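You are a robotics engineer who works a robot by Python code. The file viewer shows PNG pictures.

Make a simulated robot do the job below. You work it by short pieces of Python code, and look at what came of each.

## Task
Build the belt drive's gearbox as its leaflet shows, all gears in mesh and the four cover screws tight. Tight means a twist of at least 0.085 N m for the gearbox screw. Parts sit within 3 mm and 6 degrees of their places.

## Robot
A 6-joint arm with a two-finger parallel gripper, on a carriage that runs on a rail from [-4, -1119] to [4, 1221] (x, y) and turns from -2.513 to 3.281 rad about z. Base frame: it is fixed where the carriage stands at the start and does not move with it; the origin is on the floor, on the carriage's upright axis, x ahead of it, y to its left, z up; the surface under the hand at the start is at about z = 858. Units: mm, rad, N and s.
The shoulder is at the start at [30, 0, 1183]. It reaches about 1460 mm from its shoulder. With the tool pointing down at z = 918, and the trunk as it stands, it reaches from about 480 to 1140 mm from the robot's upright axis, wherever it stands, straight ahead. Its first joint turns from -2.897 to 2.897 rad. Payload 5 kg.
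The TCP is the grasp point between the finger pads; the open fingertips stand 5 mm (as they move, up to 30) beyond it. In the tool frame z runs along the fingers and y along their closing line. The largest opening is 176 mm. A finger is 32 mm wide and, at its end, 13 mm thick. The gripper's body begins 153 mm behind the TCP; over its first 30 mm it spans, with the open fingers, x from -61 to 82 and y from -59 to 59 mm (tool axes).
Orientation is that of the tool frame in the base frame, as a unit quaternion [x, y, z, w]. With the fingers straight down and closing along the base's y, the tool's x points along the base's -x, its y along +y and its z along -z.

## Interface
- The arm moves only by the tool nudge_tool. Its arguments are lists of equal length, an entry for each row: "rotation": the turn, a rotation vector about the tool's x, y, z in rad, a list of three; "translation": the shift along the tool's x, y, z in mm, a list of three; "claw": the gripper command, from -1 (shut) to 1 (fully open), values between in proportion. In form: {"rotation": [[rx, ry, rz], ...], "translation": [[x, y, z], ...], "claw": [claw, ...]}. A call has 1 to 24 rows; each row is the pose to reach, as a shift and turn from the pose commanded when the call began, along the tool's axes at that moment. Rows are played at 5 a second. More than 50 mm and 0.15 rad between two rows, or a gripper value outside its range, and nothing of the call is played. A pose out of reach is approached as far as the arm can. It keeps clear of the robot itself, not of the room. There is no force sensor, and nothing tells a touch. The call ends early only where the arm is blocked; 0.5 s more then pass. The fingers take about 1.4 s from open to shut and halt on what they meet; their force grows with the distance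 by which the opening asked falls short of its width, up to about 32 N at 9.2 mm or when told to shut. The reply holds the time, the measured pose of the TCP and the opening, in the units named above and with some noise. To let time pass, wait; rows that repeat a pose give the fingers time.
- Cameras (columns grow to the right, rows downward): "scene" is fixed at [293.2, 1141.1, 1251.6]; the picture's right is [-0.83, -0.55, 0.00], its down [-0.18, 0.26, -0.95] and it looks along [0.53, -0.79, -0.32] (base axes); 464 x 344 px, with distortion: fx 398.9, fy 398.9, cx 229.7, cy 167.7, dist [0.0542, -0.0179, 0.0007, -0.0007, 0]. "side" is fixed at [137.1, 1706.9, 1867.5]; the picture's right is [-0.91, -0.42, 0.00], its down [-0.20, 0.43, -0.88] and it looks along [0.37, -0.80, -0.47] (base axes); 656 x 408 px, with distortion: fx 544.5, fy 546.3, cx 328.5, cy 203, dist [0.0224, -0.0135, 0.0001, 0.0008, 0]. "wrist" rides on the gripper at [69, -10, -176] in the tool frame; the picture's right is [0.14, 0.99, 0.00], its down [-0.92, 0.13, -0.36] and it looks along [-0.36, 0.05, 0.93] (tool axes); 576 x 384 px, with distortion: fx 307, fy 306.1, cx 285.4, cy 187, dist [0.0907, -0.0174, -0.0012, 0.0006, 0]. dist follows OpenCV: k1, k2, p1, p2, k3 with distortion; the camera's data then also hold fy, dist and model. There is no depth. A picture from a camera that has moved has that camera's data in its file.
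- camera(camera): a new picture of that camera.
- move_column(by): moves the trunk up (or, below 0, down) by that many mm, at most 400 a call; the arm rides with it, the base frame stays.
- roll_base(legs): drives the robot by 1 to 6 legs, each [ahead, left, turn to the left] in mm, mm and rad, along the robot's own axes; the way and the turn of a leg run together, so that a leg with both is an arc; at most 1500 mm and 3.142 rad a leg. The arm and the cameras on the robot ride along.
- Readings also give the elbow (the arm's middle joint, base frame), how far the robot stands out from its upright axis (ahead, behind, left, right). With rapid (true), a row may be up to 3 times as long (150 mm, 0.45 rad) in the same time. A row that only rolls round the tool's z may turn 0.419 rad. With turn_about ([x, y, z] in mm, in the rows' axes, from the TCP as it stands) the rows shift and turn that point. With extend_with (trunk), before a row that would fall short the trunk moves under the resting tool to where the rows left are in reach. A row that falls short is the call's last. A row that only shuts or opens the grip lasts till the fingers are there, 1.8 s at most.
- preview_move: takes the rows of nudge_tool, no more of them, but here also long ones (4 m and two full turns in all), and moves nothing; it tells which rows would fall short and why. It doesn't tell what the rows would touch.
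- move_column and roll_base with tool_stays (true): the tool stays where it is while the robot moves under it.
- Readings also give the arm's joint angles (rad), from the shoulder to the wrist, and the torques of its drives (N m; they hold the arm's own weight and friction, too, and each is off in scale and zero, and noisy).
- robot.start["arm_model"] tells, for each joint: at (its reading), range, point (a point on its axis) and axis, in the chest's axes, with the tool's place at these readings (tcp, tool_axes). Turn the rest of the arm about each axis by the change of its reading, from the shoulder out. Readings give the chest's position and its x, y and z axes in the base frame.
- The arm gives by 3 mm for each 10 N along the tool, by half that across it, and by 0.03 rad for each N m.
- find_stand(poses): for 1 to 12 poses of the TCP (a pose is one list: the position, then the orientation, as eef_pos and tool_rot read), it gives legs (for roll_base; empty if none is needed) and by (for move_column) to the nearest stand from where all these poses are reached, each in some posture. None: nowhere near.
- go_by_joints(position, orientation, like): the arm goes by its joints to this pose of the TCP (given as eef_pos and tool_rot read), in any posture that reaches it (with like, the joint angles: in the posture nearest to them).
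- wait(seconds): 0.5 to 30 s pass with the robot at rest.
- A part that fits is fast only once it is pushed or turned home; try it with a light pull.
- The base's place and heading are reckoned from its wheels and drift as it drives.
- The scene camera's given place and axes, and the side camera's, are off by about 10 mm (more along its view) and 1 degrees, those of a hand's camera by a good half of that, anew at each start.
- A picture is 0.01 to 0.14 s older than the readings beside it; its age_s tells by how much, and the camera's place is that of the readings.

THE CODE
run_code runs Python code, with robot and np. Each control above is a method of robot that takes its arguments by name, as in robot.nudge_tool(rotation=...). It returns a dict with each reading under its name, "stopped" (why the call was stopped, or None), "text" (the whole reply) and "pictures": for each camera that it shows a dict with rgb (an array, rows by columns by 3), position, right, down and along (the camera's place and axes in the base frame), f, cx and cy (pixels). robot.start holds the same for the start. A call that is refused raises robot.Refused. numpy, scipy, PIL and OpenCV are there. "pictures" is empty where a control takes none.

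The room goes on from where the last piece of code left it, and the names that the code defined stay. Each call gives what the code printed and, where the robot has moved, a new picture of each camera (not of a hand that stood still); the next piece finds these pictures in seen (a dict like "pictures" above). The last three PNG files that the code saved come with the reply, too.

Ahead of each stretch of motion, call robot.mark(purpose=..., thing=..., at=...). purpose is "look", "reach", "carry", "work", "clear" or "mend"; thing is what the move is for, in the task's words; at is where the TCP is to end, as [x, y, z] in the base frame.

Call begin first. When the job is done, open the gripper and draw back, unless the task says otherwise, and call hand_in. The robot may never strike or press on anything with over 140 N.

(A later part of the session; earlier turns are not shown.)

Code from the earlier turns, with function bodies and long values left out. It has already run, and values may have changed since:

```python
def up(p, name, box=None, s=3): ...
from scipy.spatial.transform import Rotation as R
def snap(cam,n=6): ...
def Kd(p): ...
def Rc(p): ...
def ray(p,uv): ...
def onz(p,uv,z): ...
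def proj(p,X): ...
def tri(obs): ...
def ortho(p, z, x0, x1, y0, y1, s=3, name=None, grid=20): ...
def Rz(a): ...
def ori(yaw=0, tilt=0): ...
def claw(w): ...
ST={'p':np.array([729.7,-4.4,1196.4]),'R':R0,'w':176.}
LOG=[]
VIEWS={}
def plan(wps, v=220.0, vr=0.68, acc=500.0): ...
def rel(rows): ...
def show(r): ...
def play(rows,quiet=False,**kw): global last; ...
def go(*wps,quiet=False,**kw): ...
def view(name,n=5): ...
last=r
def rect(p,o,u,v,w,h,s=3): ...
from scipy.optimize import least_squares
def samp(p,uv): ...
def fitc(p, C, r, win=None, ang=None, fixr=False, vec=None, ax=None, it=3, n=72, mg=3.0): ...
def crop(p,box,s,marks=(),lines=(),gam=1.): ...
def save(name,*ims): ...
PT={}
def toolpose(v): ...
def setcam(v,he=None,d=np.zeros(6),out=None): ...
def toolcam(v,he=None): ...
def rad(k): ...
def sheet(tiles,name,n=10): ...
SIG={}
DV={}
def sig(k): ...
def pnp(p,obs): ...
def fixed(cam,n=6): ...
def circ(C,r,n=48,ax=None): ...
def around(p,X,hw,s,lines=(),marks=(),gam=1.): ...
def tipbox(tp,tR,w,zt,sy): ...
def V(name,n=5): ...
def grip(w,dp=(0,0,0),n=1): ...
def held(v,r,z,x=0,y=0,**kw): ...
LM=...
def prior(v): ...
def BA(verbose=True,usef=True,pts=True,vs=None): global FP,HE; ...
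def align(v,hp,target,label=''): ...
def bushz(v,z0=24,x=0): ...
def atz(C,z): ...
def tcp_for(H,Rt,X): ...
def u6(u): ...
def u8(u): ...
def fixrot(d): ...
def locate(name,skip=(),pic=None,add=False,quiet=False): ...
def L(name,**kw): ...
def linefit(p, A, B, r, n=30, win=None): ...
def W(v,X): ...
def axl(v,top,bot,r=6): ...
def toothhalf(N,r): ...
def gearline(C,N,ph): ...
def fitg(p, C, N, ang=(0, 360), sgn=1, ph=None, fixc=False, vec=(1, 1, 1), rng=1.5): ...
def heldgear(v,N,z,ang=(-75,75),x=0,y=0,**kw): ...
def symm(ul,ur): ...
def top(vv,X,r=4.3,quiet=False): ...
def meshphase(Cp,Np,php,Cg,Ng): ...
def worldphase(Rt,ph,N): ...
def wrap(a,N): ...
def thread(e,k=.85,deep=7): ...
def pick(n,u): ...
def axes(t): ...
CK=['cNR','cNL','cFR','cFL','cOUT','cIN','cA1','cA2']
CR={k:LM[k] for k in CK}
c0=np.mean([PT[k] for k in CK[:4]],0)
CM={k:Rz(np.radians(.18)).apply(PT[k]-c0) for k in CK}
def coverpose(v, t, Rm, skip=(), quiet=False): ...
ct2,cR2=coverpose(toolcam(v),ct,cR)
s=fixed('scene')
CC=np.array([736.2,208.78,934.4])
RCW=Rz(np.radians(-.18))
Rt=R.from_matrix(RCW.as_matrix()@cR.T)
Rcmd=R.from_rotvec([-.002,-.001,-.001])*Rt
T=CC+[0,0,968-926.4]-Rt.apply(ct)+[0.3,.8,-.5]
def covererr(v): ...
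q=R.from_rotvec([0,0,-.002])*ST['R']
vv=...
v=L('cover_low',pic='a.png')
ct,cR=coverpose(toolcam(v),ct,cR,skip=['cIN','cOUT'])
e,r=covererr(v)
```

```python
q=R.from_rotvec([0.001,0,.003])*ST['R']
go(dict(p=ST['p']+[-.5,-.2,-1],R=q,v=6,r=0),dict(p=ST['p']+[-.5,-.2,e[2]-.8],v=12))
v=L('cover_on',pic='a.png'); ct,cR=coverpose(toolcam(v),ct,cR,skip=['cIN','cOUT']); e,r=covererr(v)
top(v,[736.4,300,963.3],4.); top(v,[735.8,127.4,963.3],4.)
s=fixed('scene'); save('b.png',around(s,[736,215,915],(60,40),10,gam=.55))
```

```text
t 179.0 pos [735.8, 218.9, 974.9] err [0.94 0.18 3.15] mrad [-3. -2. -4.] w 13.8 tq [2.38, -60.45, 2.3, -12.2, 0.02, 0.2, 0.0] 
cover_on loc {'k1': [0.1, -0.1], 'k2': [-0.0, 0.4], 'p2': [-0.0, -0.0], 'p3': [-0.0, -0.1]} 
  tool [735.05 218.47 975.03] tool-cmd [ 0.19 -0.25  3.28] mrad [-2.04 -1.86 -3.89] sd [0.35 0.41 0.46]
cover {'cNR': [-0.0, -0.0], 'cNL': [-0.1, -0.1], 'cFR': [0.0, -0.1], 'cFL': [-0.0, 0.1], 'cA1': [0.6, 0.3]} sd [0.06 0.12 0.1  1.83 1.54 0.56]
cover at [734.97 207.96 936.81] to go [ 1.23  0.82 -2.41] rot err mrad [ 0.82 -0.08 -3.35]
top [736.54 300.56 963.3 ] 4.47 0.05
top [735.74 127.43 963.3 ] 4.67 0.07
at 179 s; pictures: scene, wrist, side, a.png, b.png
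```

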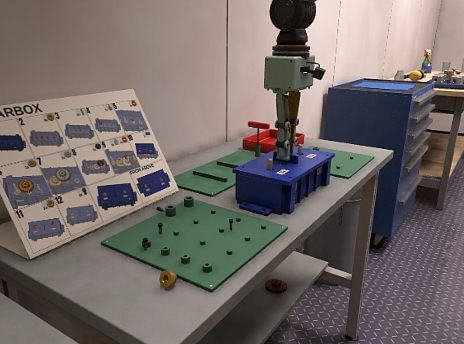

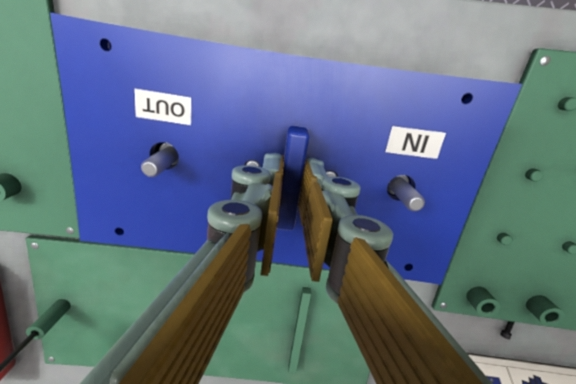

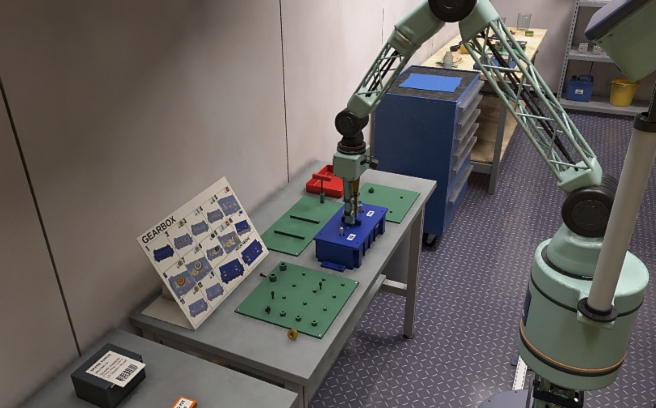

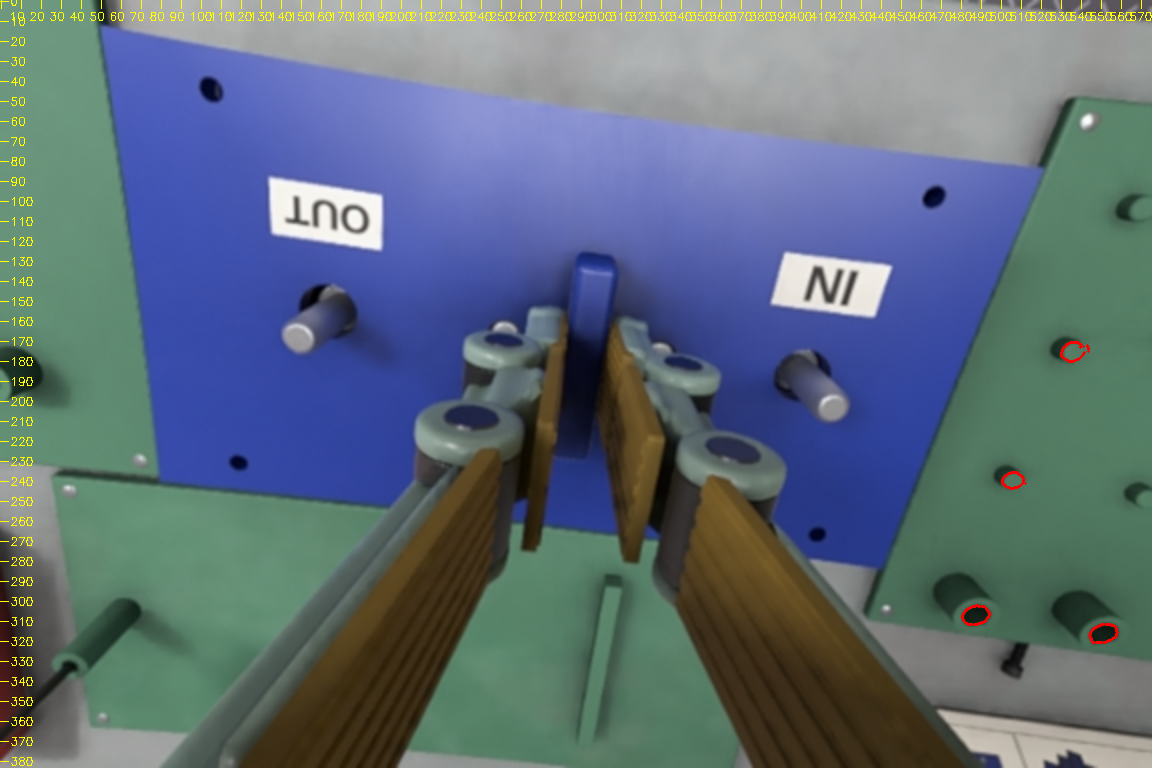

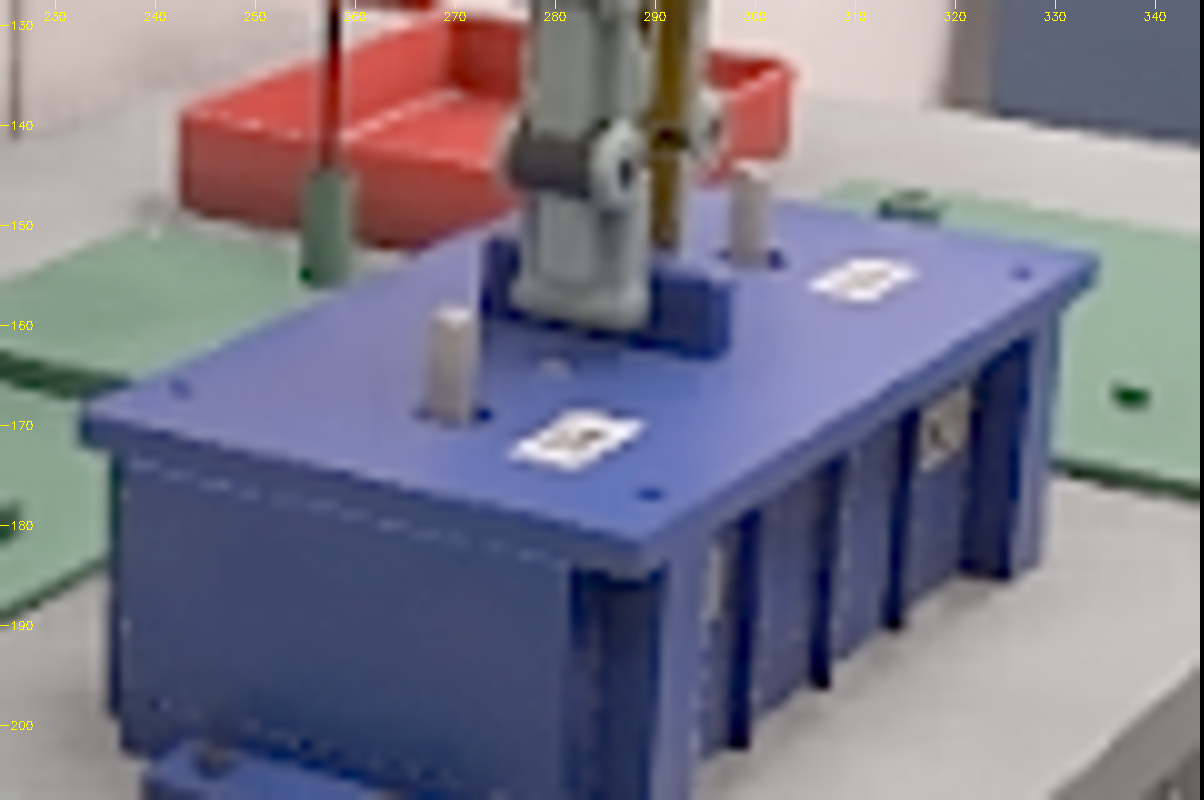

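```python
def patch(p,X,h,s=.5):
    a=np.arange(-h,h+1e-6,s); A,B=np.meshgrid(a,a,indexing='ij'); P_=np.stack([X[0]+A,X[1]+B,np.full(A.shape,X[2])],-1).reshape(-1,3); uv=proj(p,P_)
    if uv.min()<0 or uv[:,0].max()>575 or uv[:,1].max()>383: return None
    I=samp(p,uv); I=I-I.mean(0); return I/np.sqrt((I**2).mean())
def match(v,ref,X,h=9):
    T_=patch(ref,X,h)
    if T_ is None or patch(v,X,h+2) is None: return None
    def fn(d):
        I=patch(v,X+np.array([d[0],d[1],0]),h); return (I-T_).ravel() if I is not None else np.full(T_.size,3.)
    s=least_squares(fn,[0.,0.],diff_step=None,x_scale=1.,max_nfev=25); c=1-np.mean(s.fun**2)/2
    return s.x,c,proj(v,X+np.array([s.x[0],s.x[1],0]))[0]
PATCH=dict(q1=[631,413,856.5],q2=[900,413,856.5],q3=[858,1,856.5],q4=[876,-39,856.5],q5=[1042,-39,856.5],q6=[805.7,-49.5,875.4],q7=[632,2,856.5],q8=[1040,350,856.5],q9=[876.9,448.2,875.4],q10=[732,449,862],q11=[802,448.5,862])
def locate2(name,refs,keys=None,verbose=True):
    v=VIEWS[name]; ob=[]
    for k,X in PATCH.items():
        if keys and k not in keys: continue
        X=np.array(X,float); o=[]
        for rf in refs:
            m=match(v,VIEWS[rf],X,8)
            if m and m[1]>.93 and np.linalg.norm(m[0])<3: o.append(m)
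        if o: ob.append((k,X,np.mean([m[2] for m in o],0),len(o),np.mean([m[0] for m in o],0)))
    m,sd=prior(v); sd=sd*np.array([1.25]*3+[1]*3); b={a:v[a] for a in('f','fy','cx','cy','dist')}; old=v['ob']
    Xs=np.array([o[1] for o in ob]+[PT[k] for k in old]); us=np.array([o[2] for o in ob]+list(old.values())); sg=np.array([.2]*len(ob)+[sig(k) for k in old])
    def fn(x):
        z=((proj(setcam(v,None,x,b),Xs)-us)/sg[:,None]).ravel(); return np.r_[np.sign(z)*np.sqrt(4*np.log1p(z*z/4)),(x-m)/sd]
    s=least_squares(fn,DV[name]); DV[name]=s.x; setcam(v,None,s.x)
    if verbose: print(name,{o[0]:(o[3],(proj(v,o[1])[0]-o[2]).round(1).tolist()) for o in ob},'\n  tool',v['tp'],'tool-cmd',v['tp']-v['cmd']['p'],'mrad',(R.from_matrix(v['tR'])*v['cmd']['R'].inv()).as_rotvec()*1000,'sd',np.sqrt(np.diag(np.linalg.inv(s.jac.T@s.jac))))
    return v
v=locate2('cover_on',['or1_low','or1_on']); ct,cR=coverpose(toolcam(v),ct,cR,skip=['cIN','cOUT','cA1','cA2']); e,r=covererr(v)
top(v,[736.4,300,963.3],4.); top(v,[735.8,127.4,963.3],4.)
save('a.png',around(v,W(v,ct+cR@CM['cNR']),10,30,gam=.5),around(v,W(v,ct+cR@CM['cNL']),10,30,gam=.5))
```

```text
cover_on {'q2': (2, [-0.3, 0.0]), 'q4': (2, [0.1, -0.0]), 'q5': (2, [-0.1, 0.0]), 'q9': (2, [0.1, -0.1]), 'q11': (2, [0.0, -0.1])} 
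  tool [734.86 218.51 974.87] tool-cmd [ 0.   -0.2   3.11] mrad [-1.84 -2.04 -4.34] sd [0.15 0.3  0.18 0.73 0.87 0.57]
cover {'cNR': [-0.0, -0.0], 'cNL': [-0.0, -0.0], 'cFR': [0.0, 0.0], 'cFL': [-0.0, 0.0]} sd [0.06 0.11 0.09 1.61 1.38 0.49]
cover at [734.8  208.13 936.67] to go [ 1.4   0.65 -2.27] rot err mrad [-0.33  0.06 -4.11]
top [736.32 300.54 963.3 ] 4.47 0.05
top [735.44 127.55 963.3 ] 4.67 0.07
at 179 s; pictures: a.png
```

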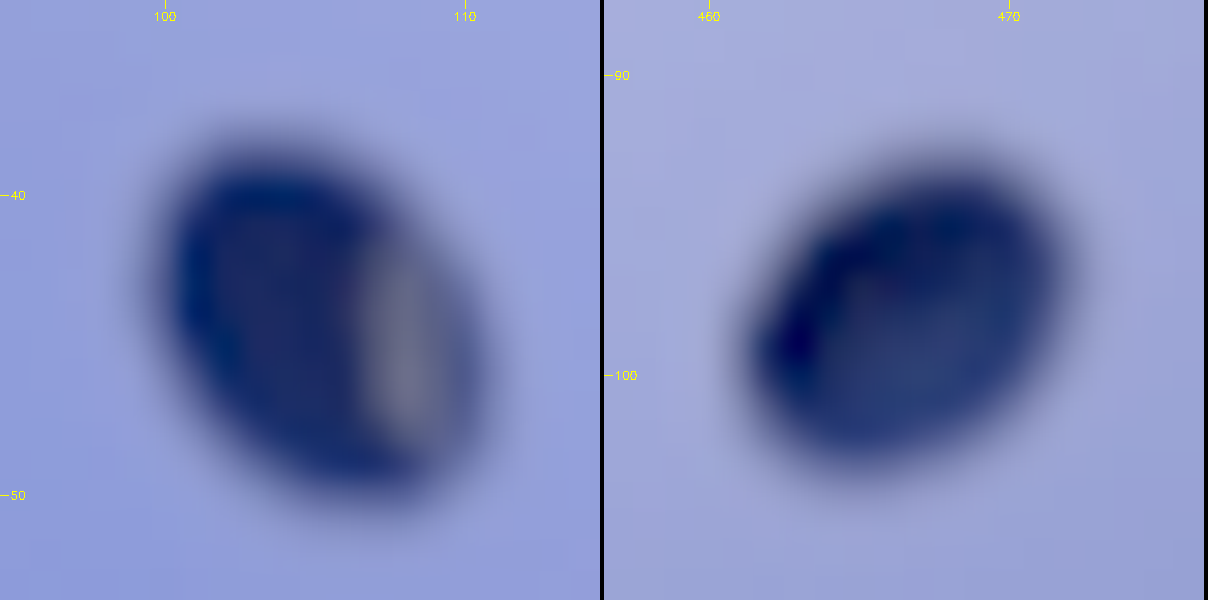

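```python
q=R.from_rotvec([0,0,.002])*ST['R']
go(dict(p=ST['p']+[0,0,2.6],v=12,r=0),dict(p=ST['p']+[1.0,.5,2.9],R=q,v=4))
view('cover_on2'); v=locate('cover_on2',quiet=True); v=locate2('cover_on2',['or1_low','or1_on']); ct,cR=coverpose(toolcam(v),ct,cR,skip=['cIN','cOUT','cA1','cA2']); e,r=covererr(v)
t1=top(v,[736.4,300,963.3],4.); t4=top(v,[735.8,127.4,963.3],4.)
```

```text
t 180.0 pos [735.7, 219.0, 974.9] err [-0.16 -0.22  0.25] mrad [-1. -4.  4.] w 13.8 tq [2.08, -63.41, 3.03, -13.13, 0.72, 0.56, -0.3] 
cover_on2 {'q3': (2, [0.1, 0.0]), 'q4': (2, [-0.1, -0.1]), 'q5': (2, [0.1, -0.0]), 'q9': (2, [-0.1, -0.0]), 'q11': (2, [-0.1, -0.0])} 
  tool [734.91 218.73 974.83] tool-cmd [-0.95 -0.49  0.18] mrad [-0.15 -3.41  2.27] sd [0.14 0.29 0.16 0.73 0.86 0.53]
cover {'cNR': [-0.0, -0.0], 'cNL': [-0.0, 0.0], 'cFR': [0.0, -0.0], 'cFL': [0.0, -0.0]} sd [0.06 0.11 0.09 1.6  1.39 0.5 ]
cover at [734.97 208.36 936.59] to go [ 1.23  0.42 -2.19] rot err mrad [-0.45 -0.1   3.81]
top [736.24 300.54 963.3 ] 4.51 0.05
top [735.5  127.71 963.3 ] 4.68 0.06
at 180 s; pictures: scene, wrist, side
```

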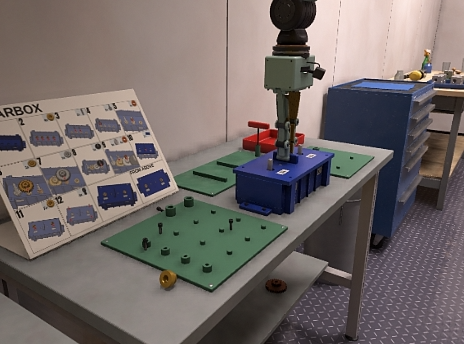

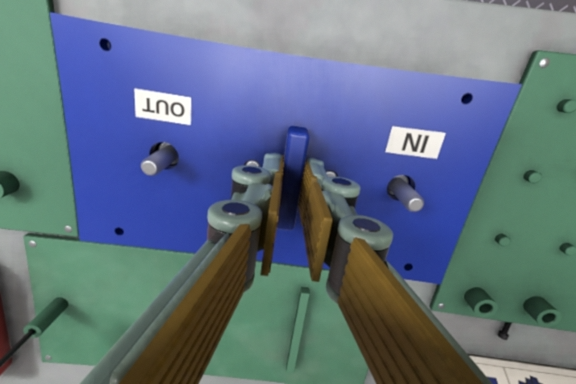

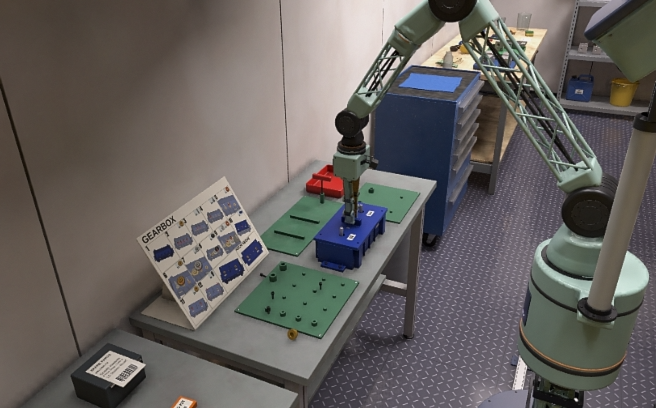

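```python
q=R.from_rotvec([0,0,-.001])*ST['R']
go(dict(p=ST['p']+[.2,0,1.3],R=q,v=4))
view('cover_on3'); v=locate('cover_on3',quiet=True); v=locate2('cover_on3',['or1_low','or1_on']); ct,cR=coverpose(toolcam(v),ct,cR,skip=['cIN','cOUT','cA1','cA2']); e,r=covererr(v)
t1=top(v,[736.4,300,963.3],4.); t4=top(v,[735.8,127.4,963.3],4.)
```

```text
t 181.0 pos [735.2, 218.8, 976.2] err [-0.86 -0.42  0.25] mrad [3. 0. 5.] w 13.8 tq [1.99, -67.06, 1.83, -15.39, 0.26, 0.19, 0.05] 
cover_on3 {'q2': (1, [-0.2, 0.1]), 'q3': (2, [0.1, 0.1]), 'q4': (2, [0.0, -0.2]), 'q5': (2, [-0.1, 0.1]), 'q9': (2, [0.2, -0.1]), 'q11': (2, [-0.2, -0.1])} 
  tool [735.37 218.56 976.32] tool-cmd [-0.69 -0.66  0.37] mrad [ 1.52 -1.78  4.02] sd [0.15 0.29 0.16 0.73 0.86 0.54]
cover {'cNR': [-0.0, -0.0], 'cNL': [-0.0, 0.0], 'cFR': [0.0, 0.0], 'cFL': [0.0, 0.0]} sd [0.06 0.11 0.08 1.6  1.37 0.49]
cover at [735.36 208.23 938.04] to go [ 0.84  0.55 -3.64] rot err mrad [1.88 2.33 4.77]
top [736.48 300.34 963.3 ] 4.46 0.07
top [735.72 127.28 963.3 ] 4.69 0.1
at 181 s; pictures: scene, wrist, side
```

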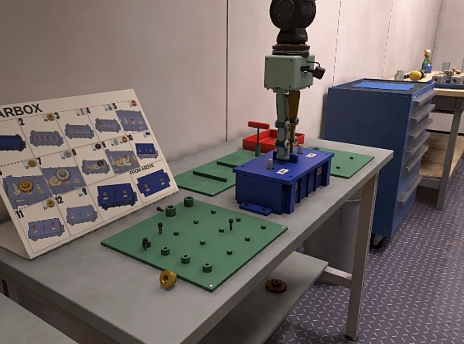

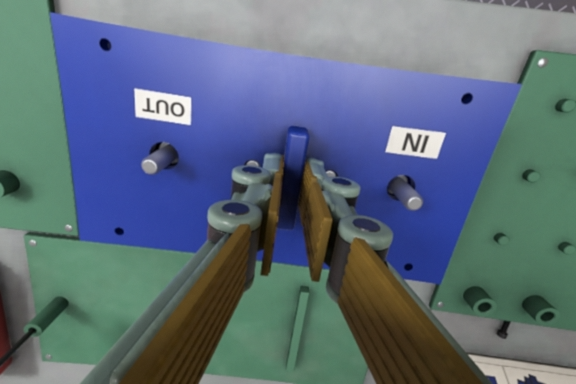

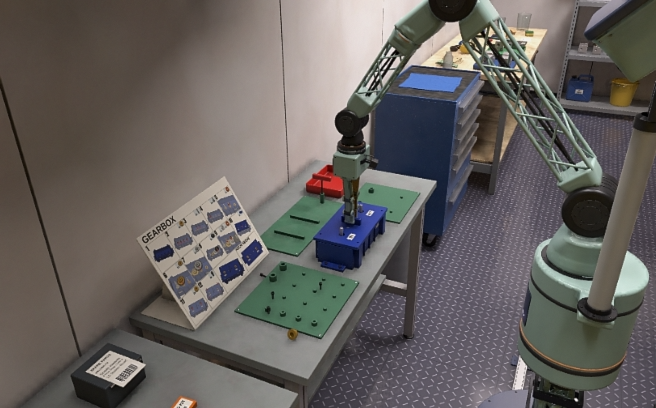

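```python
q=R.from_rotvec([-.001,-.001,-.0025])*ST['R']
go(dict(p=ST['p']+[.8,.5,-.3],R=q,v=5))
def covercheck(n):
    global ct,cR,v
    view(n); v=locate(n,quiet=True); v=locate2(n,['or1_low','or1_on']); ct,cR=coverpose(toolcam(v),ct,cR,skip=['cIN','cOUT','cA1','cA2']); return covererr(v)
e,r=covercheck('cover_on4')
```

```text
t 181.4 pos [736.6, 219.0, 976.6] err [-0.26 -0.72  0.95] mrad [2. 1. 5.] w 13.8 tq [1.78, -67.61, 1.98, -14.73, 0.26, -0.06, 0.01] 
cover_on4 {'q2': (2, [-0.1, 0.0]), 'q3': (2, [0.2, -0.0]), 'q4': (2, [-0.0, -0.1]), 'q5': (2, [-0.2, 0.1]), 'q9': (2, [0.2, -0.1]), 'q11': (2, [-0.0, -0.2])} 
  tool [736.69 219.08 976.19] tool-cmd [-0.17 -0.64  0.54] mrad [ 2.44 -0.97  5.56] sd [0.15 0.23 0.16 0.61 0.84 0.47]
cover {'cNR': [0.0, -0.0], 'cNL': [0.0, -0.0], 'cFR': [0.0, 0.0], 'cFL': [-0.0, 0.0]} sd [0.06 0.11 0.08 1.59 1.36 0.49]
cover at [736.69 208.75 937.92] to go [-0.49  0.03 -3.52] rot err mrad [1.77 2.32 3.93]
at 181 s; pictures: scene, wrist, side
```

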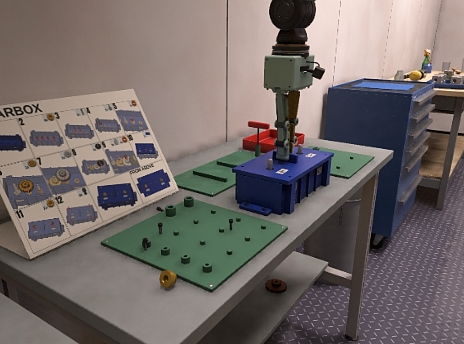

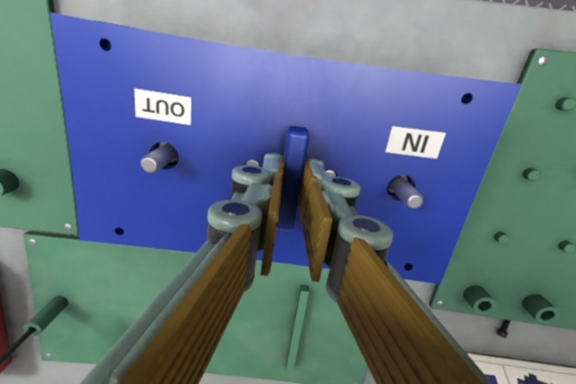

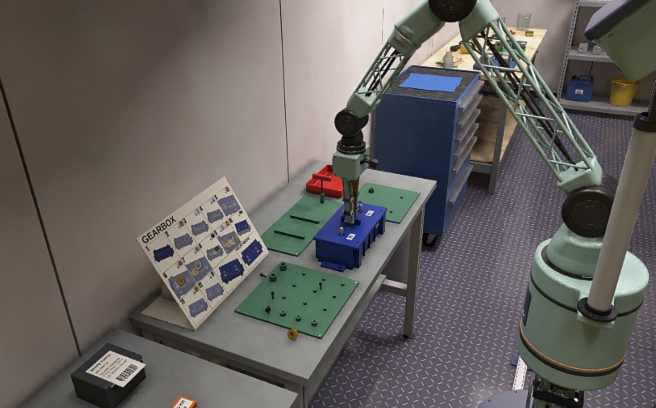

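```python
go(dict(p=ST['p']+[-.3,0,-3.2],v=9))
e,r=covercheck('cover_on5')
for k,b in zip(CK[:4],['bNR','bNL','bFR','bFL']): print(k,(W(v,ct+cR@CM[k])-PT[b]))
```

```text
t 182.0 pos [736.7, 218.4, 976.1] err [ 0.14 -1.32  3.65] mrad [-0. -3.  5.] w 13.8 tq [-0.33, -63.68, 2.27, -13.06, 0.77, -0.62, -0.05] 
cover_on5 {'q2': (2, [-0.2, 0.1]), 'q3': (2, [-0.0, 0.1]), 'q4': (2, [0.1, -0.1]), 'q5': (2, [0.0, 0.0]), 'q9': (2, [0.1, -0.1]), 'q11': (2, [-0.0, -0.1])} 
  tool [736.75 218.91 974.81] tool-cmd [ 0.19 -0.81  2.36] mrad [ 1.3  -2.11  5.91] sd [0.15 0.29 0.16 0.73 0.87 0.55]
cover {'cNR': [-0.0, -0.0], 'cNL': [-0.0, 0.0], 'cFR': [0.0, 0.0], 'cFL': [0.0, 0.0]} sd [0.06 0.11 0.08 1.6  1.37 0.49]
cover at [736.79 208.55 936.54] to go [-0.59  0.23 -2.14] rot err mrad [0.19 0.14 4.26]
cNR [ 1.06 -0.46 10.12]
cNL [ 0.09 -0.28 10.21]
cFR [ 1.4   0.08 10.09]
cFL [ 0.11  0.01 10.17]
at 182 s; pictures: scene, wrist, side
```

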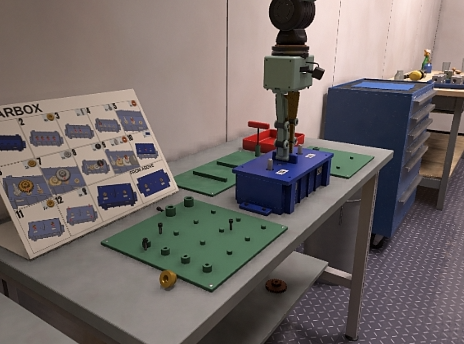

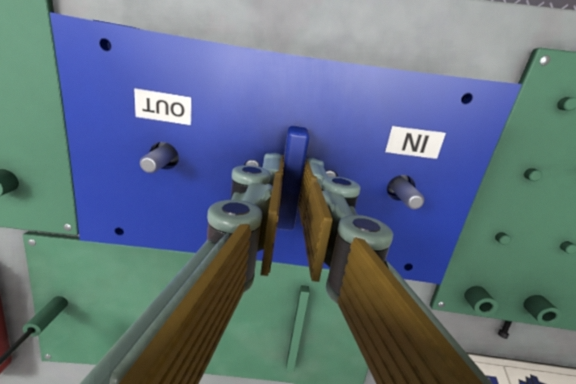

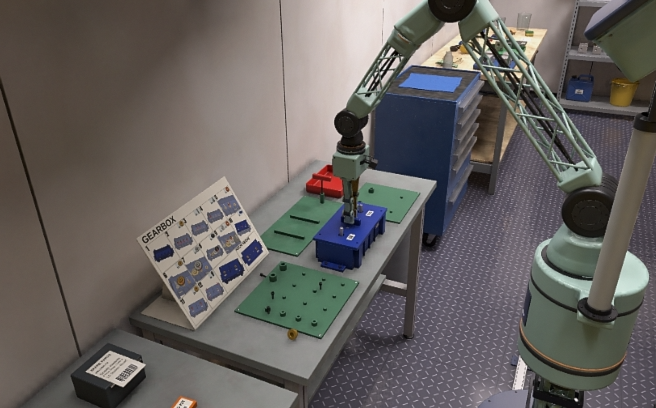

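```python
import inspect
e,r=covercheck('cover_on6')
for a,b in [('cNR','bNR'),('cFR','bFR'),('cNL','bNL'),('cFL','bFL')]:
    print(a,W(v,ct+cR@CM[a])-PT[b])
for a in ['cIN','cOUT','cA1','cA2']: print(a,W(v,ct+cR@CM[a]))
up(v,'w.png',s=2)
s=fixed('scene'); up(s,'s.png',s=2)
print(last['text'])
```

```text
cover_on6 {'q2': (2, [-0.2, 0.1]), 'q3': (2, [-0.0, 0.1]), 'q4': (2, [0.0, -0.1]), 'q5': (2, [0.0, 0.0]), 'q9': (2, [0.1, -0.1]), 'q11': (2, [-0.0, -0.1])} 
  tool [736.75 218.9  974.81] tool-cmd [ 0.19 -0.81  2.36] mrad [ 1.3  -2.08  5.9 ] sd [0.15 0.29 0.16 0.73 0.87 0.55]
cover {'cNR': [-0.0, -0.0], 'cNL': [-0.0, -0.0], 'cFR': [0.0, 0.0], 'cFL': [-0.0, 0.0]} sd [0.06 0.11 0.08 1.6  1.37 0.49]
cover at [736.8  208.55 936.55] to go [-0.6   0.23 -2.15] rot err mrad [-0.03  0.07  4.2 ]
cNR [ 1.06 -0.45 10.15]
cFR [ 1.4   0.08 10.13]
cNL [ 0.11 -0.27 10.19]
cFL [ 0.13  0.01 10.15]
cIN [736.72 299.82 936.54]
cOUT [736.91 127.37 936.55]
cA1 [736.76 247.27 936.54]
cA2 [736.81 189.9  936.55]
time_s: 182.0
eef_pos: [736.7, 218.4, 976.1]
tool_rot: [0.0, 1.0, -0.007, 0.001]
grip_width: 13.8
joint angles: [0.052, 0.627, 0.0, 1.955, -0.024, 0.559, -0.024]
joint torques: [-0.33, -63.68, 2.27, -13.06, 0.77, -0.62, -0.05]
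elbow: [449.3, 236.4, 1683.8]
joints allow a turn about the tool's z of: [2.967, -2.967]
trunk travel left (down, up): [-150.0, 200.0]
robot x, y, heading: [0.5, 252.3, 0.009]
stands out: [796.0, 247.0, 1198.0, 1605.0]
chest position: [1.8, 254.3, 1183.8]
chest axes: [[1.0, 0.0078, -0.0002], [-0.0078, 1.0, 0.0001], [0.0002, -0.0001, 1.0]]
at 182 s; pictures: w.png, s.png
```

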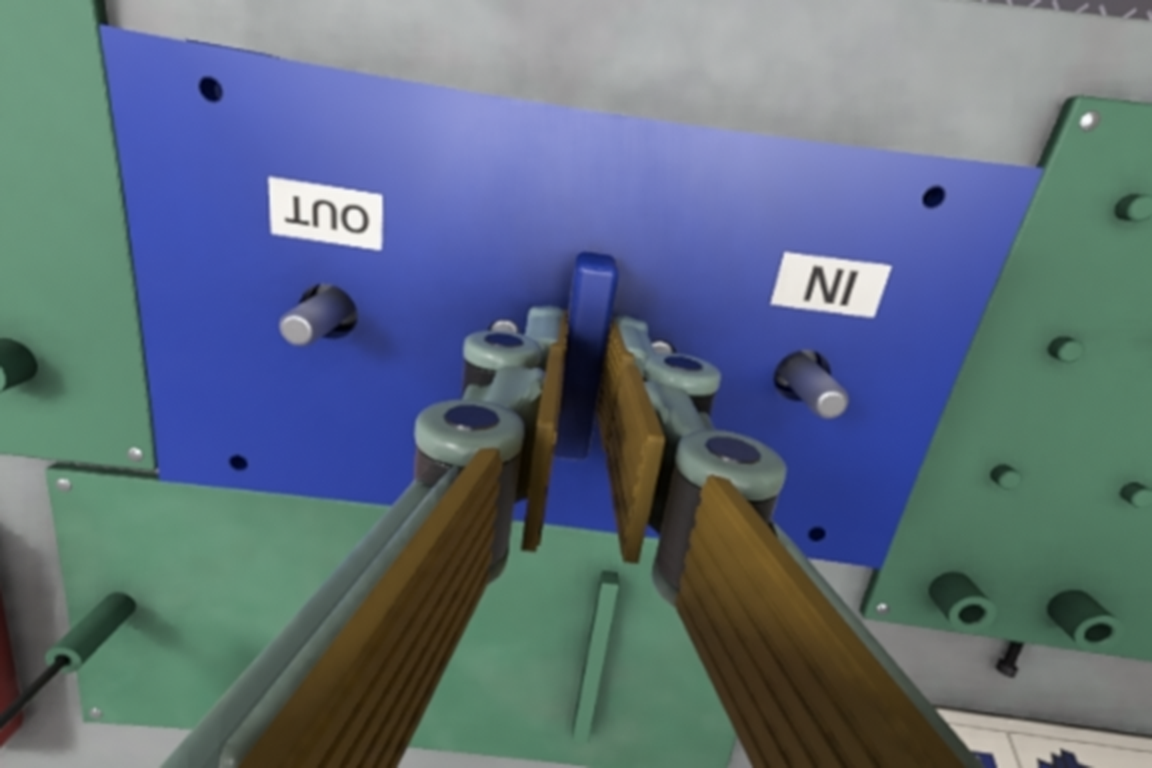

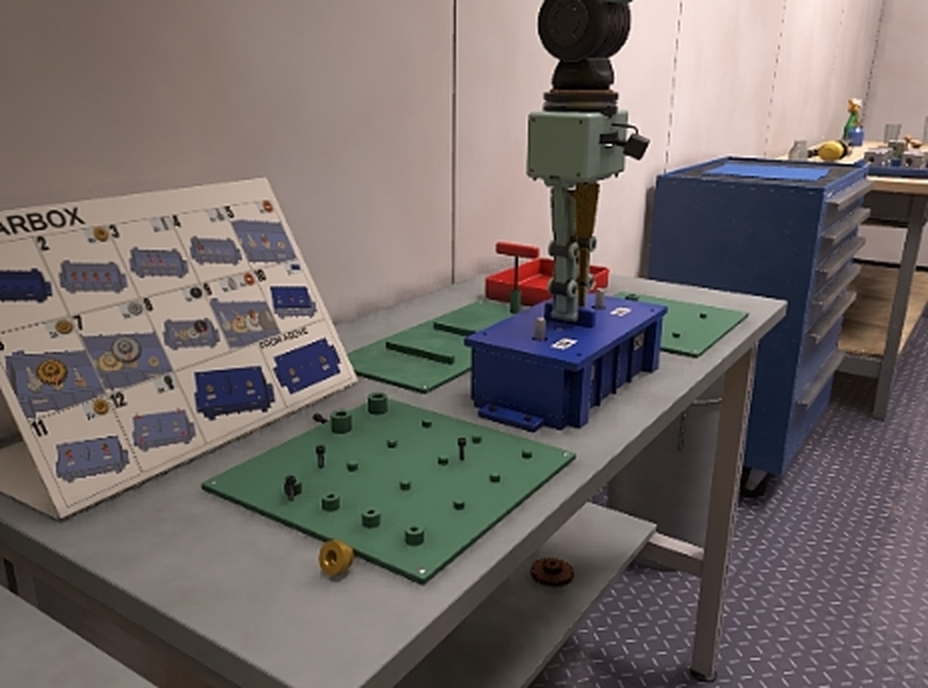

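```python
for n in ['cover_up','cover_high','cover_low','cover_on','cover_on2','cover_on3','cover_on4','cover_on5']:
    q=VIEWS[n]
    if 'tp' not in q: continue
    c=q['cmd']; print(n,'cmd',c['p'],((c['R']*ori(0).inv()).as_rotvec()*1000).round(1),'tool',q['tp'],((R.from_matrix(q['tR'])*ori(0).inv()).as_rotvec()*1000).round(1), q['read'].get('joint_angles'))
for s_,r_ in LOG[-12:]:
    print(s_['p'],((s_['R']*ori(0).inv()).as_rotvec()*1000).round(1),r_.get('time_s'),r_.get('eef_pos'))
print(LOG[-1][1].keys())
```

```text
cover_up cmd [ 946.7  208.6 1025. ] [ 0.   0.  -3.1] tool [ 946.39  207.4  1025.88] [ 4.5  2.1 -0.7] None
cover_high cmd [ 736.63  219.94 1013.79] [-13.6   1.9  -4.7] tool [ 737.36  219.92 1015.27] [-10.5   2.3  -0.6] None
cover_low cmd [735.36 218.92 982.17] [-13.6   1.9  -6.7] tool [736.55 219.73 982.13] [-14.7   0.7  -9.9] None
cover_on cmd [734.86 218.72 971.75] [-12.6   1.9  -3.7] tool [734.86 218.51 974.87] [-14.5  -0.1  -8. ] None
cover_on2 cmd [735.86 219.22 974.65] [-12.6   1.9  -1.7] tool [734.91 218.73 974.83] [-12.8  -1.5   0.6] None
cover_on3 cmd [736.06 219.22 975.95] [-12.6   1.9  -2.7] tool [735.37 218.56 976.32] [-11.1   0.1   1.3] None
cover_on4 cmd [736.86 219.72 975.65] [-13.6   0.9  -5.2] tool [736.69 219.08 976.19] [-11.2  -0.1   0.4] None
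cover_on5 cmd [736.56 219.72 972.45] [-13.6   0.9  -5.2] tool [736.75 218.91 974.81] [-12.3  -1.2   0.7] None
[736.24 190.56 943.68] [   0.     0.  -785.4] 166.5 [736.5, 190.6, 945.2]
[735.54 190.96 944.88] [   0.     0.  -785.4] 167.3 [736.3, 189.0, 946.0]
[956.1 208.  915. ] [ 0.   0.  -3.1] 170.6 [956.2, 206.7, 915.5]
[956.7 208.6 915. ] [ 0.   0.  -3.1] 171.8 [956.1, 206.8, 914.9]
[ 946.7  208.6 1025. ] [ 0.   0.  -3.1] 173.6 [947.0, 207.2, 1024.9]
[ 736.63  219.94 1013.79] [-13.6   1.9  -4.7] 176.3 [737.6, 219.2, 1015.2]
[735.36 218.92 982.17] [-13.6   1.9  -6.7] 177.9 [736.7, 219.8, 981.8]
[734.86 218.72 971.75] [-12.6   1.9  -3.7] 179.0 [735.8, 218.9, 974.9]
[735.86 219.22 974.65] [-12.6   1.9  -1.7] 180.0 [735.7, 219.0, 974.9]
[736.06 219.22 975.95] [-12.6   1.9  -2.7] 181.0 [735.2, 218.8, 976.2]
[736.86 219.72 975.65] [-13.6   0.9  -5.2] 181.4 [736.6, 219.0, 976.6]
[736.56 219.72 972.45] [-13.6   0.9  -5.2] 182.0 [736.7, 218.4, 976.1]
dict_keys(['stopped', 'text', 'time_s', 'eef_pos', 'tool_rot', 'grip_width', 'joint angles', 'joint torques', 'elbow', "joints allow a turn about the tool's z of", 'trunk travel left (down, up)', 'robot x, y, heading', 'stands out', 'chest position', 'chest axes'])
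at 182 s; pictures: none, as the robot has not moved
```

```python
robot.mark(purpose='carry',thing='cover',at=[736.1,219.1,974.8])
p=ST['p']+[-.75,.2,0]; Rn=R.from_rotvec([0,0,-.0043])*ST['R']
play([(p+[0,0,3.0],Rn,0),(p+[0,0,3.2],Rn,0),(p+[0,0,3.2],Rn,0),(p+[0,0,1.6],Rn,0)])
e,r=covercheck('cover_on7')
for a,b in [('cNR','bNR'),('cFR','bFR'),('cNL','bNL'),('cFL','bFL')]:
    print(a,W(v,ct+cR@CM[a])-PT[b])
```

```text
t 183.3 pos [735.6, 220.0, 974.5] err [-0.21  0.08  0.45] mrad [-0. -3.  3.] w 13.8 tq [1.58, -64.9, 1.87, -14.2, 0.4, 1.14, 0.19] 
cover_on7 {'q2': (2, [-0.2, -0.1]), 'q3': (2, [0.1, -0.0]), 'q4': (2, [-0.1, -0.1]), 'q5': (2, [0.0, -0.0]), 'q9': (2, [0.1, -0.1]), 'q11': (2, [-0.1, -0.0])} 
  tool [735.12 219.45 974.87] tool-cmd [-0.69 -0.47  0.82] mrad [ 1.14 -2.33  1.55] sd [0.14 0.28 0.16 0.72 0.85 0.53]
cover {'cNR': [0.0, 0.0], 'cNL': [0.0, -0.0], 'cFR': [-0.0, 0.0], 'cFL': [-0.0, 0.0]} sd [0.06 0.11 0.09 1.6  1.38 0.49]
cover at [735.08 209.06 936.57] to go [ 1.12 -0.28 -2.17] rot err mrad [ 0.25  0.03 -4.14]
cNR [-1.61  0.62 10.13]
cFR [-1.27  0.04 10.12]
cNL [-0.65  0.79 10.24]
cFL [-0.63 -0.03 10.21]
at 183 s; pictures: scene, wrist, side
```

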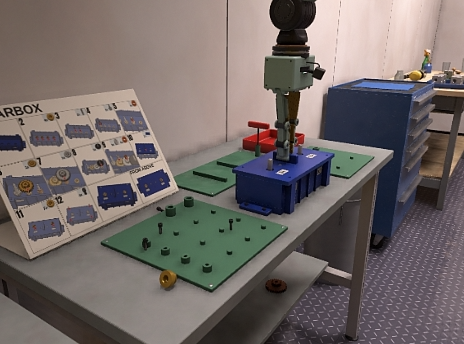

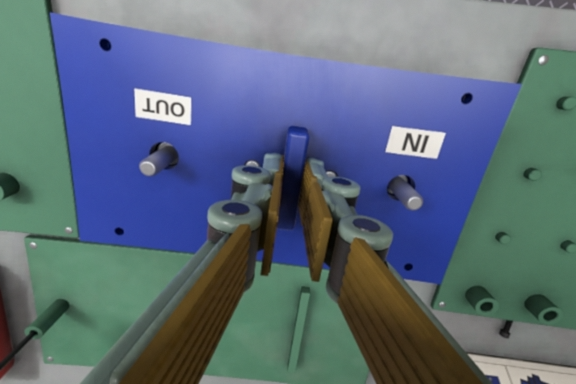

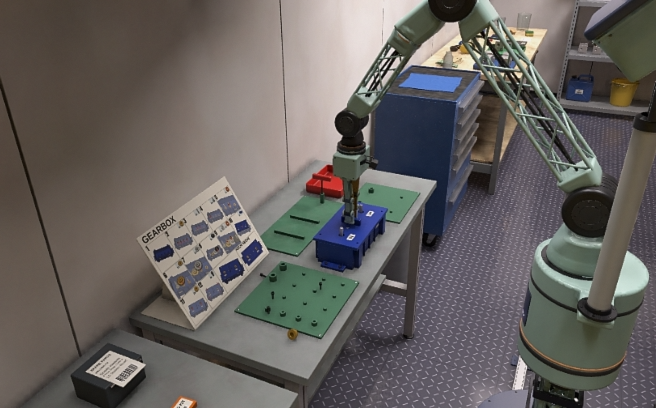

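```python
robot.mark(purpose='carry',thing='cover',at=[736.2,219.15,974.8])
p=np.array([736.6,219.72,972.45]); Rn=R.from_rotvec([0,0,.003])*ST['R']
play([(p+[0,0,3.0],Rn,0),(p+[0,0,3.2],Rn,0),(p+[0,0,3.2],Rn,0),(p+[0,0,1.6],Rn,0)])
e,r=covercheck('cover_on8')
for a,b in [('cNR','bNR'),('cFR','bFR'),('cNL','bNL'),('cFL','bFL')]:
    print(a,W(v,ct+cR@CM[a])-PT[b])
```

```text
t 184.4 pos [736.3, 219.5, 975.0] err [-0.3  -0.22  0.95] mrad [-0. -3. -2.] w 13.8 tq [1.28, -66.44, 2.77, -16.96, 0.32, 0.31, -0.1] 
cover_on8 {'q2': (2, [-0.2, 0.1]), 'q3': (2, [0.0, 0.0]), 'q4': (2, [-0.0, -0.1]), 'q5': (2, [0.1, 0.0]), 'q9': (2, [0.1, 0.0]), 'q11': (2, [-0.0, -0.1])} 
  tool [736.97 219.29 975.01] tool-cmd [ 0.37 -0.43  0.96] mrad [ 1.19 -2.27 -2.48] sd [0.14 0.28 0.16 0.72 0.84 0.53]
cover {'cNR': [0.0, 0.0], 'cNL': [0.0, -0.0], 'cFR': [-0.0, 0.0], 'cFL': [-0.0, -0.0]} sd [0.06 0.11 0.09 1.59 1.38 0.49]
cover at [736.92 208.87 936.7 ] to go [-0.72 -0.09 -2.3 ] rot err mrad [ 0.36  0.44 -5.14]
cNR [ 0.12  0.49 10.28]
cFR [ 0.45 -0.22 10.22]
cNL [ 1.31  0.66 10.41]
cFL [ 1.32 -0.29 10.33]
at 184 s; pictures: scene, wrist, side
```

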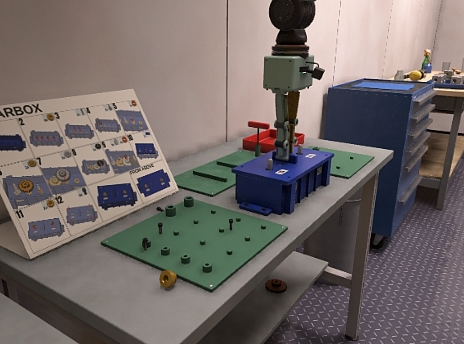

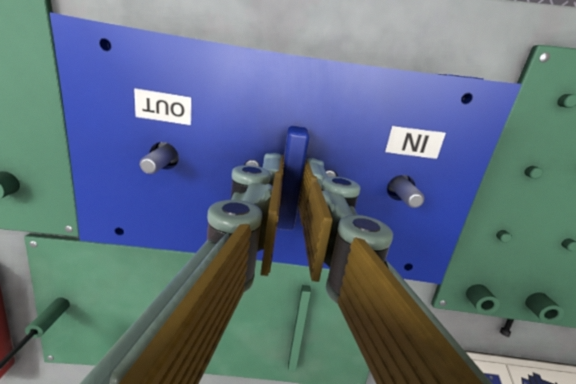

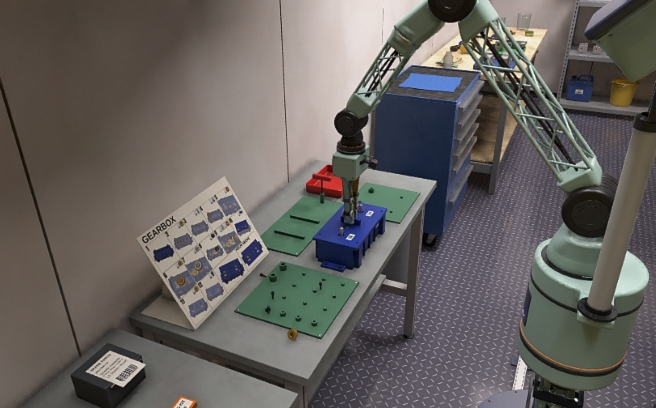

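```python
robot.mark(purpose='carry',thing='cover',at=[736.2,219.15,974.8])
p=ST['p']+[-1.0,0,0.2]; Rn=R.from_rotvec([0,0,.005])*ST['R']
play([(p,Rn,0)])
e,r=covercheck('cover_on9')
for a,b in [('cNR','bNR'),('cFR','bFR'),('cNL','bNL'),('cFL','bFL')]:
    print(a,W(v,ct+cR@CM[a])-PT[b])
```

```text
t 185.1 pos [735.5, 218.9, 975.0] err [-0.1  -0.82  0.75] mrad [ 2. -3. -1.] w 13.8 tq [1.63, -64.94, 2.58, -14.16, 0.7, 1.0, -0.14] 
cover_on9 {'q2': (1, [-0.2, 0.0]), 'q3': (2, [0.0, 0.1]), 'q4': (2, [-0.0, -0.0]), 'q5': (2, [0.0, 0.0]), 'q9': (2, [0.1, -0.1]), 'q11': (2, [-0.2, -0.1])} 
  tool [735.86 219.68 974.9 ] tool-cmd [ 0.26 -0.04  0.65] mrad [ 2.31 -3.16  0.55] sd [0.14 0.28 0.16 0.71 0.84 0.53]
cover {'cNR': [0.0, 0.0], 'cNL': [0.0, -0.0], 'cFR': [-0.0, -0.0], 'cFL': [-0.0, -0.0]} sd [0.06 0.11 0.08 1.59 1.37 0.49]
cover at [735.92 209.31 936.57] to go [ 0.28 -0.53 -2.17] rot err mrad [ 0.57 -0.42  2.38]
cNR [-0.03  0.43 10.07]
cFR [ 0.31  0.72 10.12]
cNL [-0.56  0.61 10.25]
cFL [-0.54  0.65 10.28]
at 185 s; pictures: scene, wrist, side
```

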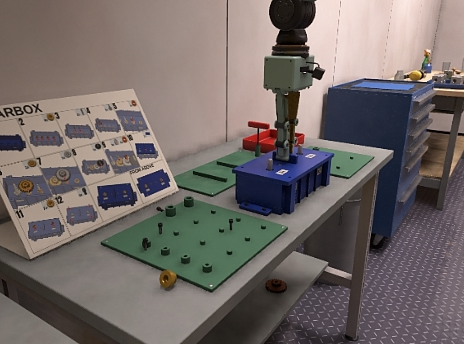

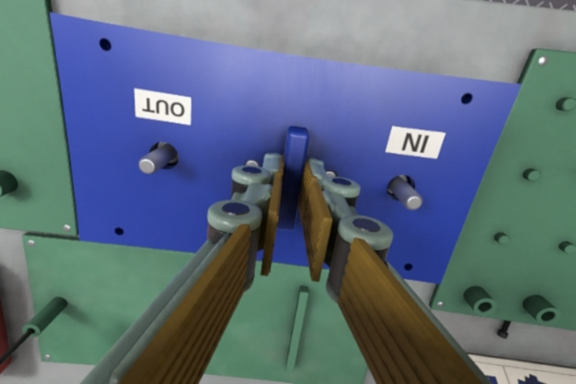

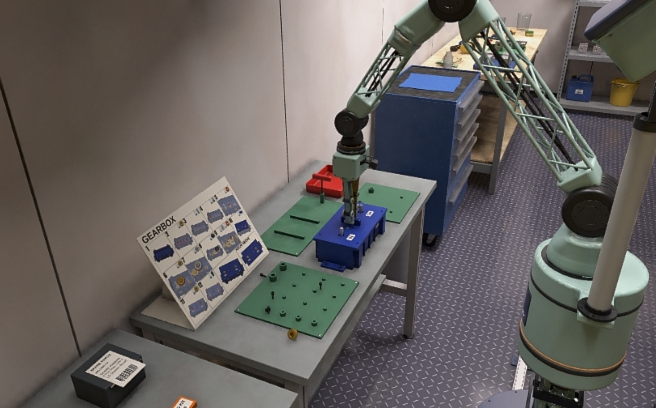

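```python
robot.mark(purpose='clear',thing='cover',at=[735.6,219.7,975])
grip(40,dp=(0,0,.6))
e,r=covercheck('cover_free')
for a,b in [('cNR','bNR'),('cFR','bFR'),('cNL','bNL'),('cFL','bFL')]:
    print(a,W(v,ct+cR@CM[a])-PT[b])
q=VIEWS['cover_down']; print(q['cmd']['p'])
ims=[around(VIEWS[n],PT['bushC'],40,6) for n in ['or1_down','cover_down']]
save('c.png',*ims)
```

```text
t 185.9 pos [735.2, 219.0, 975.1] err [-0.4  -0.72  0.25] mrad [ 2. -3.  1.] w 39.5 tq [1.25, -58.18, 2.06, -12.14, 0.25, 0.02, -0.01] 
cover_free {'q3': (2, [0.1, 0.2]), 'q4': (2, [0.0, -0.0]), 'q5': (2, [-0.1, -0.1]), 'q9': (2, [0.1, -0.1]), 'q11': (2, [-0.2, -0.0])} 
  tool [735.7  219.81 974.93] tool-cmd [0.1  0.09 0.08] mrad [ 2.45 -3.38  0.8 ] sd [0.15 0.29 0.16 0.74 0.87 0.54]
cover {'cNR': [0.0, 0.0], 'cNL': [0.0, -0.0], 'cFR': [-0.0, -0.0]} sd [0.06 0.18 0.15 3.37 2.22 0.56]
cover at [735.56 209.43 936.56] to go [ 0.64 -0.65 -2.16] rot err mrad [-0.52  0.37  2.39]
cNR [-0.38  0.55 10.24]
cFR [-0.04  0.83 10.18]
cNL [-0.91  0.72 10.17]
cFL [-0.9   0.76 10.09]
[956.1 208.  915. ]
at 186 s; pictures: scene, wrist, side, c.png
```

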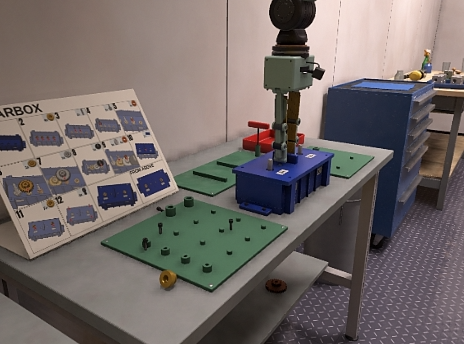

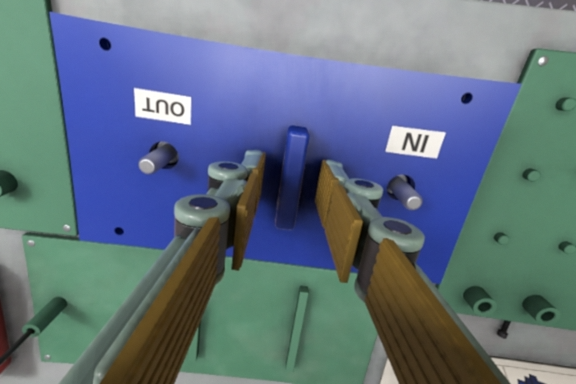

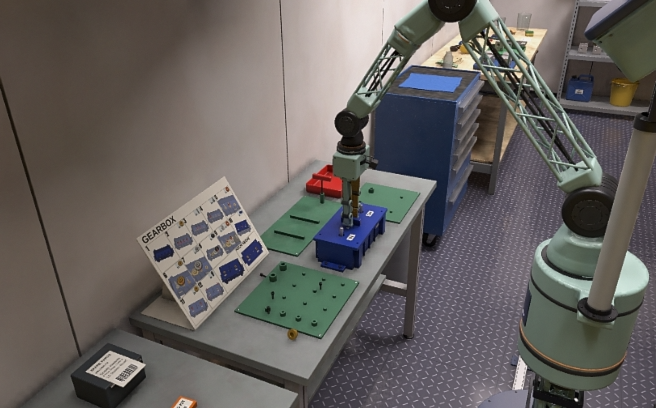

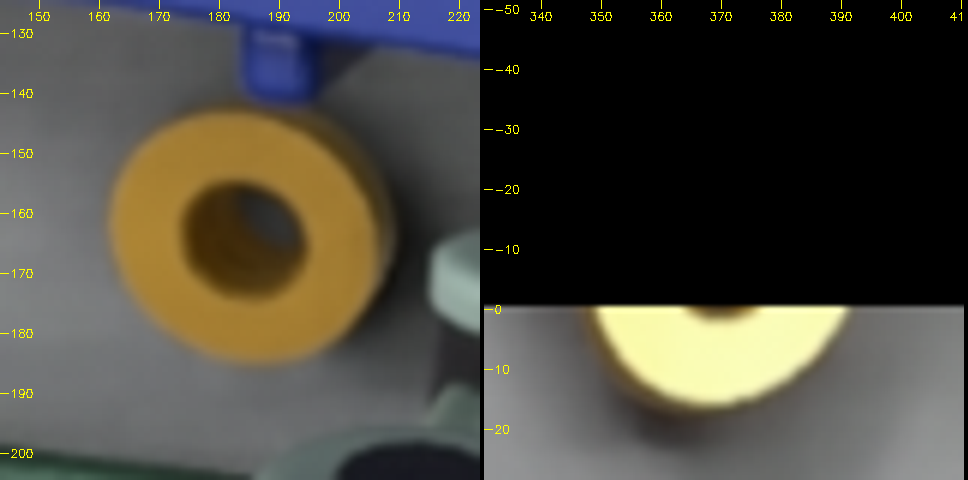

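```python
for k in ['bNR','bNL','bFR','bFL']: LM.pop(k)
def setcover(v):
    for k in CK: PT[k]=W(v,ct+cR@CM[k]); PT[k][2]=936.55
setcover(v)
for k in ['cNR','cNL','cFR','cFL']: LM[k]=3.05; SIG[k]=.3
print({k:PT[k].round(2).tolist() for k in CK})
for k in ['cNR','cNL','cFR','cFL']:
    f=fitc(v,PT[k],3.05,mg=2,it=4); print(k,f['C'],f['r'],f['mad'],f['n'])
tgt=PT['bushC']+[5,0,24]
robot.mark(purpose='reach',thing='bushing',at=tgt.tolist())
go(dict(p=[790,222,994],R=ori(0),r=20),dict(p=[tgt[0]+1,tgt[1],992],r=20),dict(p=tgt+[0,0,25],r=5),dict(p=tgt,v=90))
v=L('C_down',skip=['bushC'],pic='w.png')
```

```text
{'cNR': [669.51, 94.64, 936.55], 'cNL': [669.67, 324.36, 936.55], 'cFR': [801.51, 94.37, 936.55], 'cFL': [801.56, 324.33, 936.55], 'cOUT': [735.53, 128.24, 936.55], 'cIN': [735.65, 300.69, 936.55], 'cA1': [735.6, 248.14, 936.55], 'cA2': [735.55, 190.77, 936.55]}
cNR [669.52  94.59 936.55] 3.2979344346137474 0.029531990553869347 72
cNL [669.67 324.36 936.55] 3.3023911203229703 0.02286888362473749 72
cFR [801.54  94.35 936.55] 3.1794816010267897 0.021835997979740673 72
cFL [801.57 325.45 936.55] 3.3370305628374712 0.35447991688997504 46
t 187.9 pos [840.2, 242.7, 890.7] err [-0.26  3.13  0.98] mrad [0. 0. 0.] w 39.5 tq [1.55, -70.79, 2.27, -12.58, 0.44, 0.11, -0.03] 
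C_down loc {'cFL': [-0.0, 0.0]} 
  tool [840.63 242.89 890.32] tool-cmd [0.17 3.32 0.6 ] mrad [-0.07  1.5  -0.  ] sd [0.2  0.37 0.5 ]
at 188 s; pictures: scene, wrist, side, w.png
```

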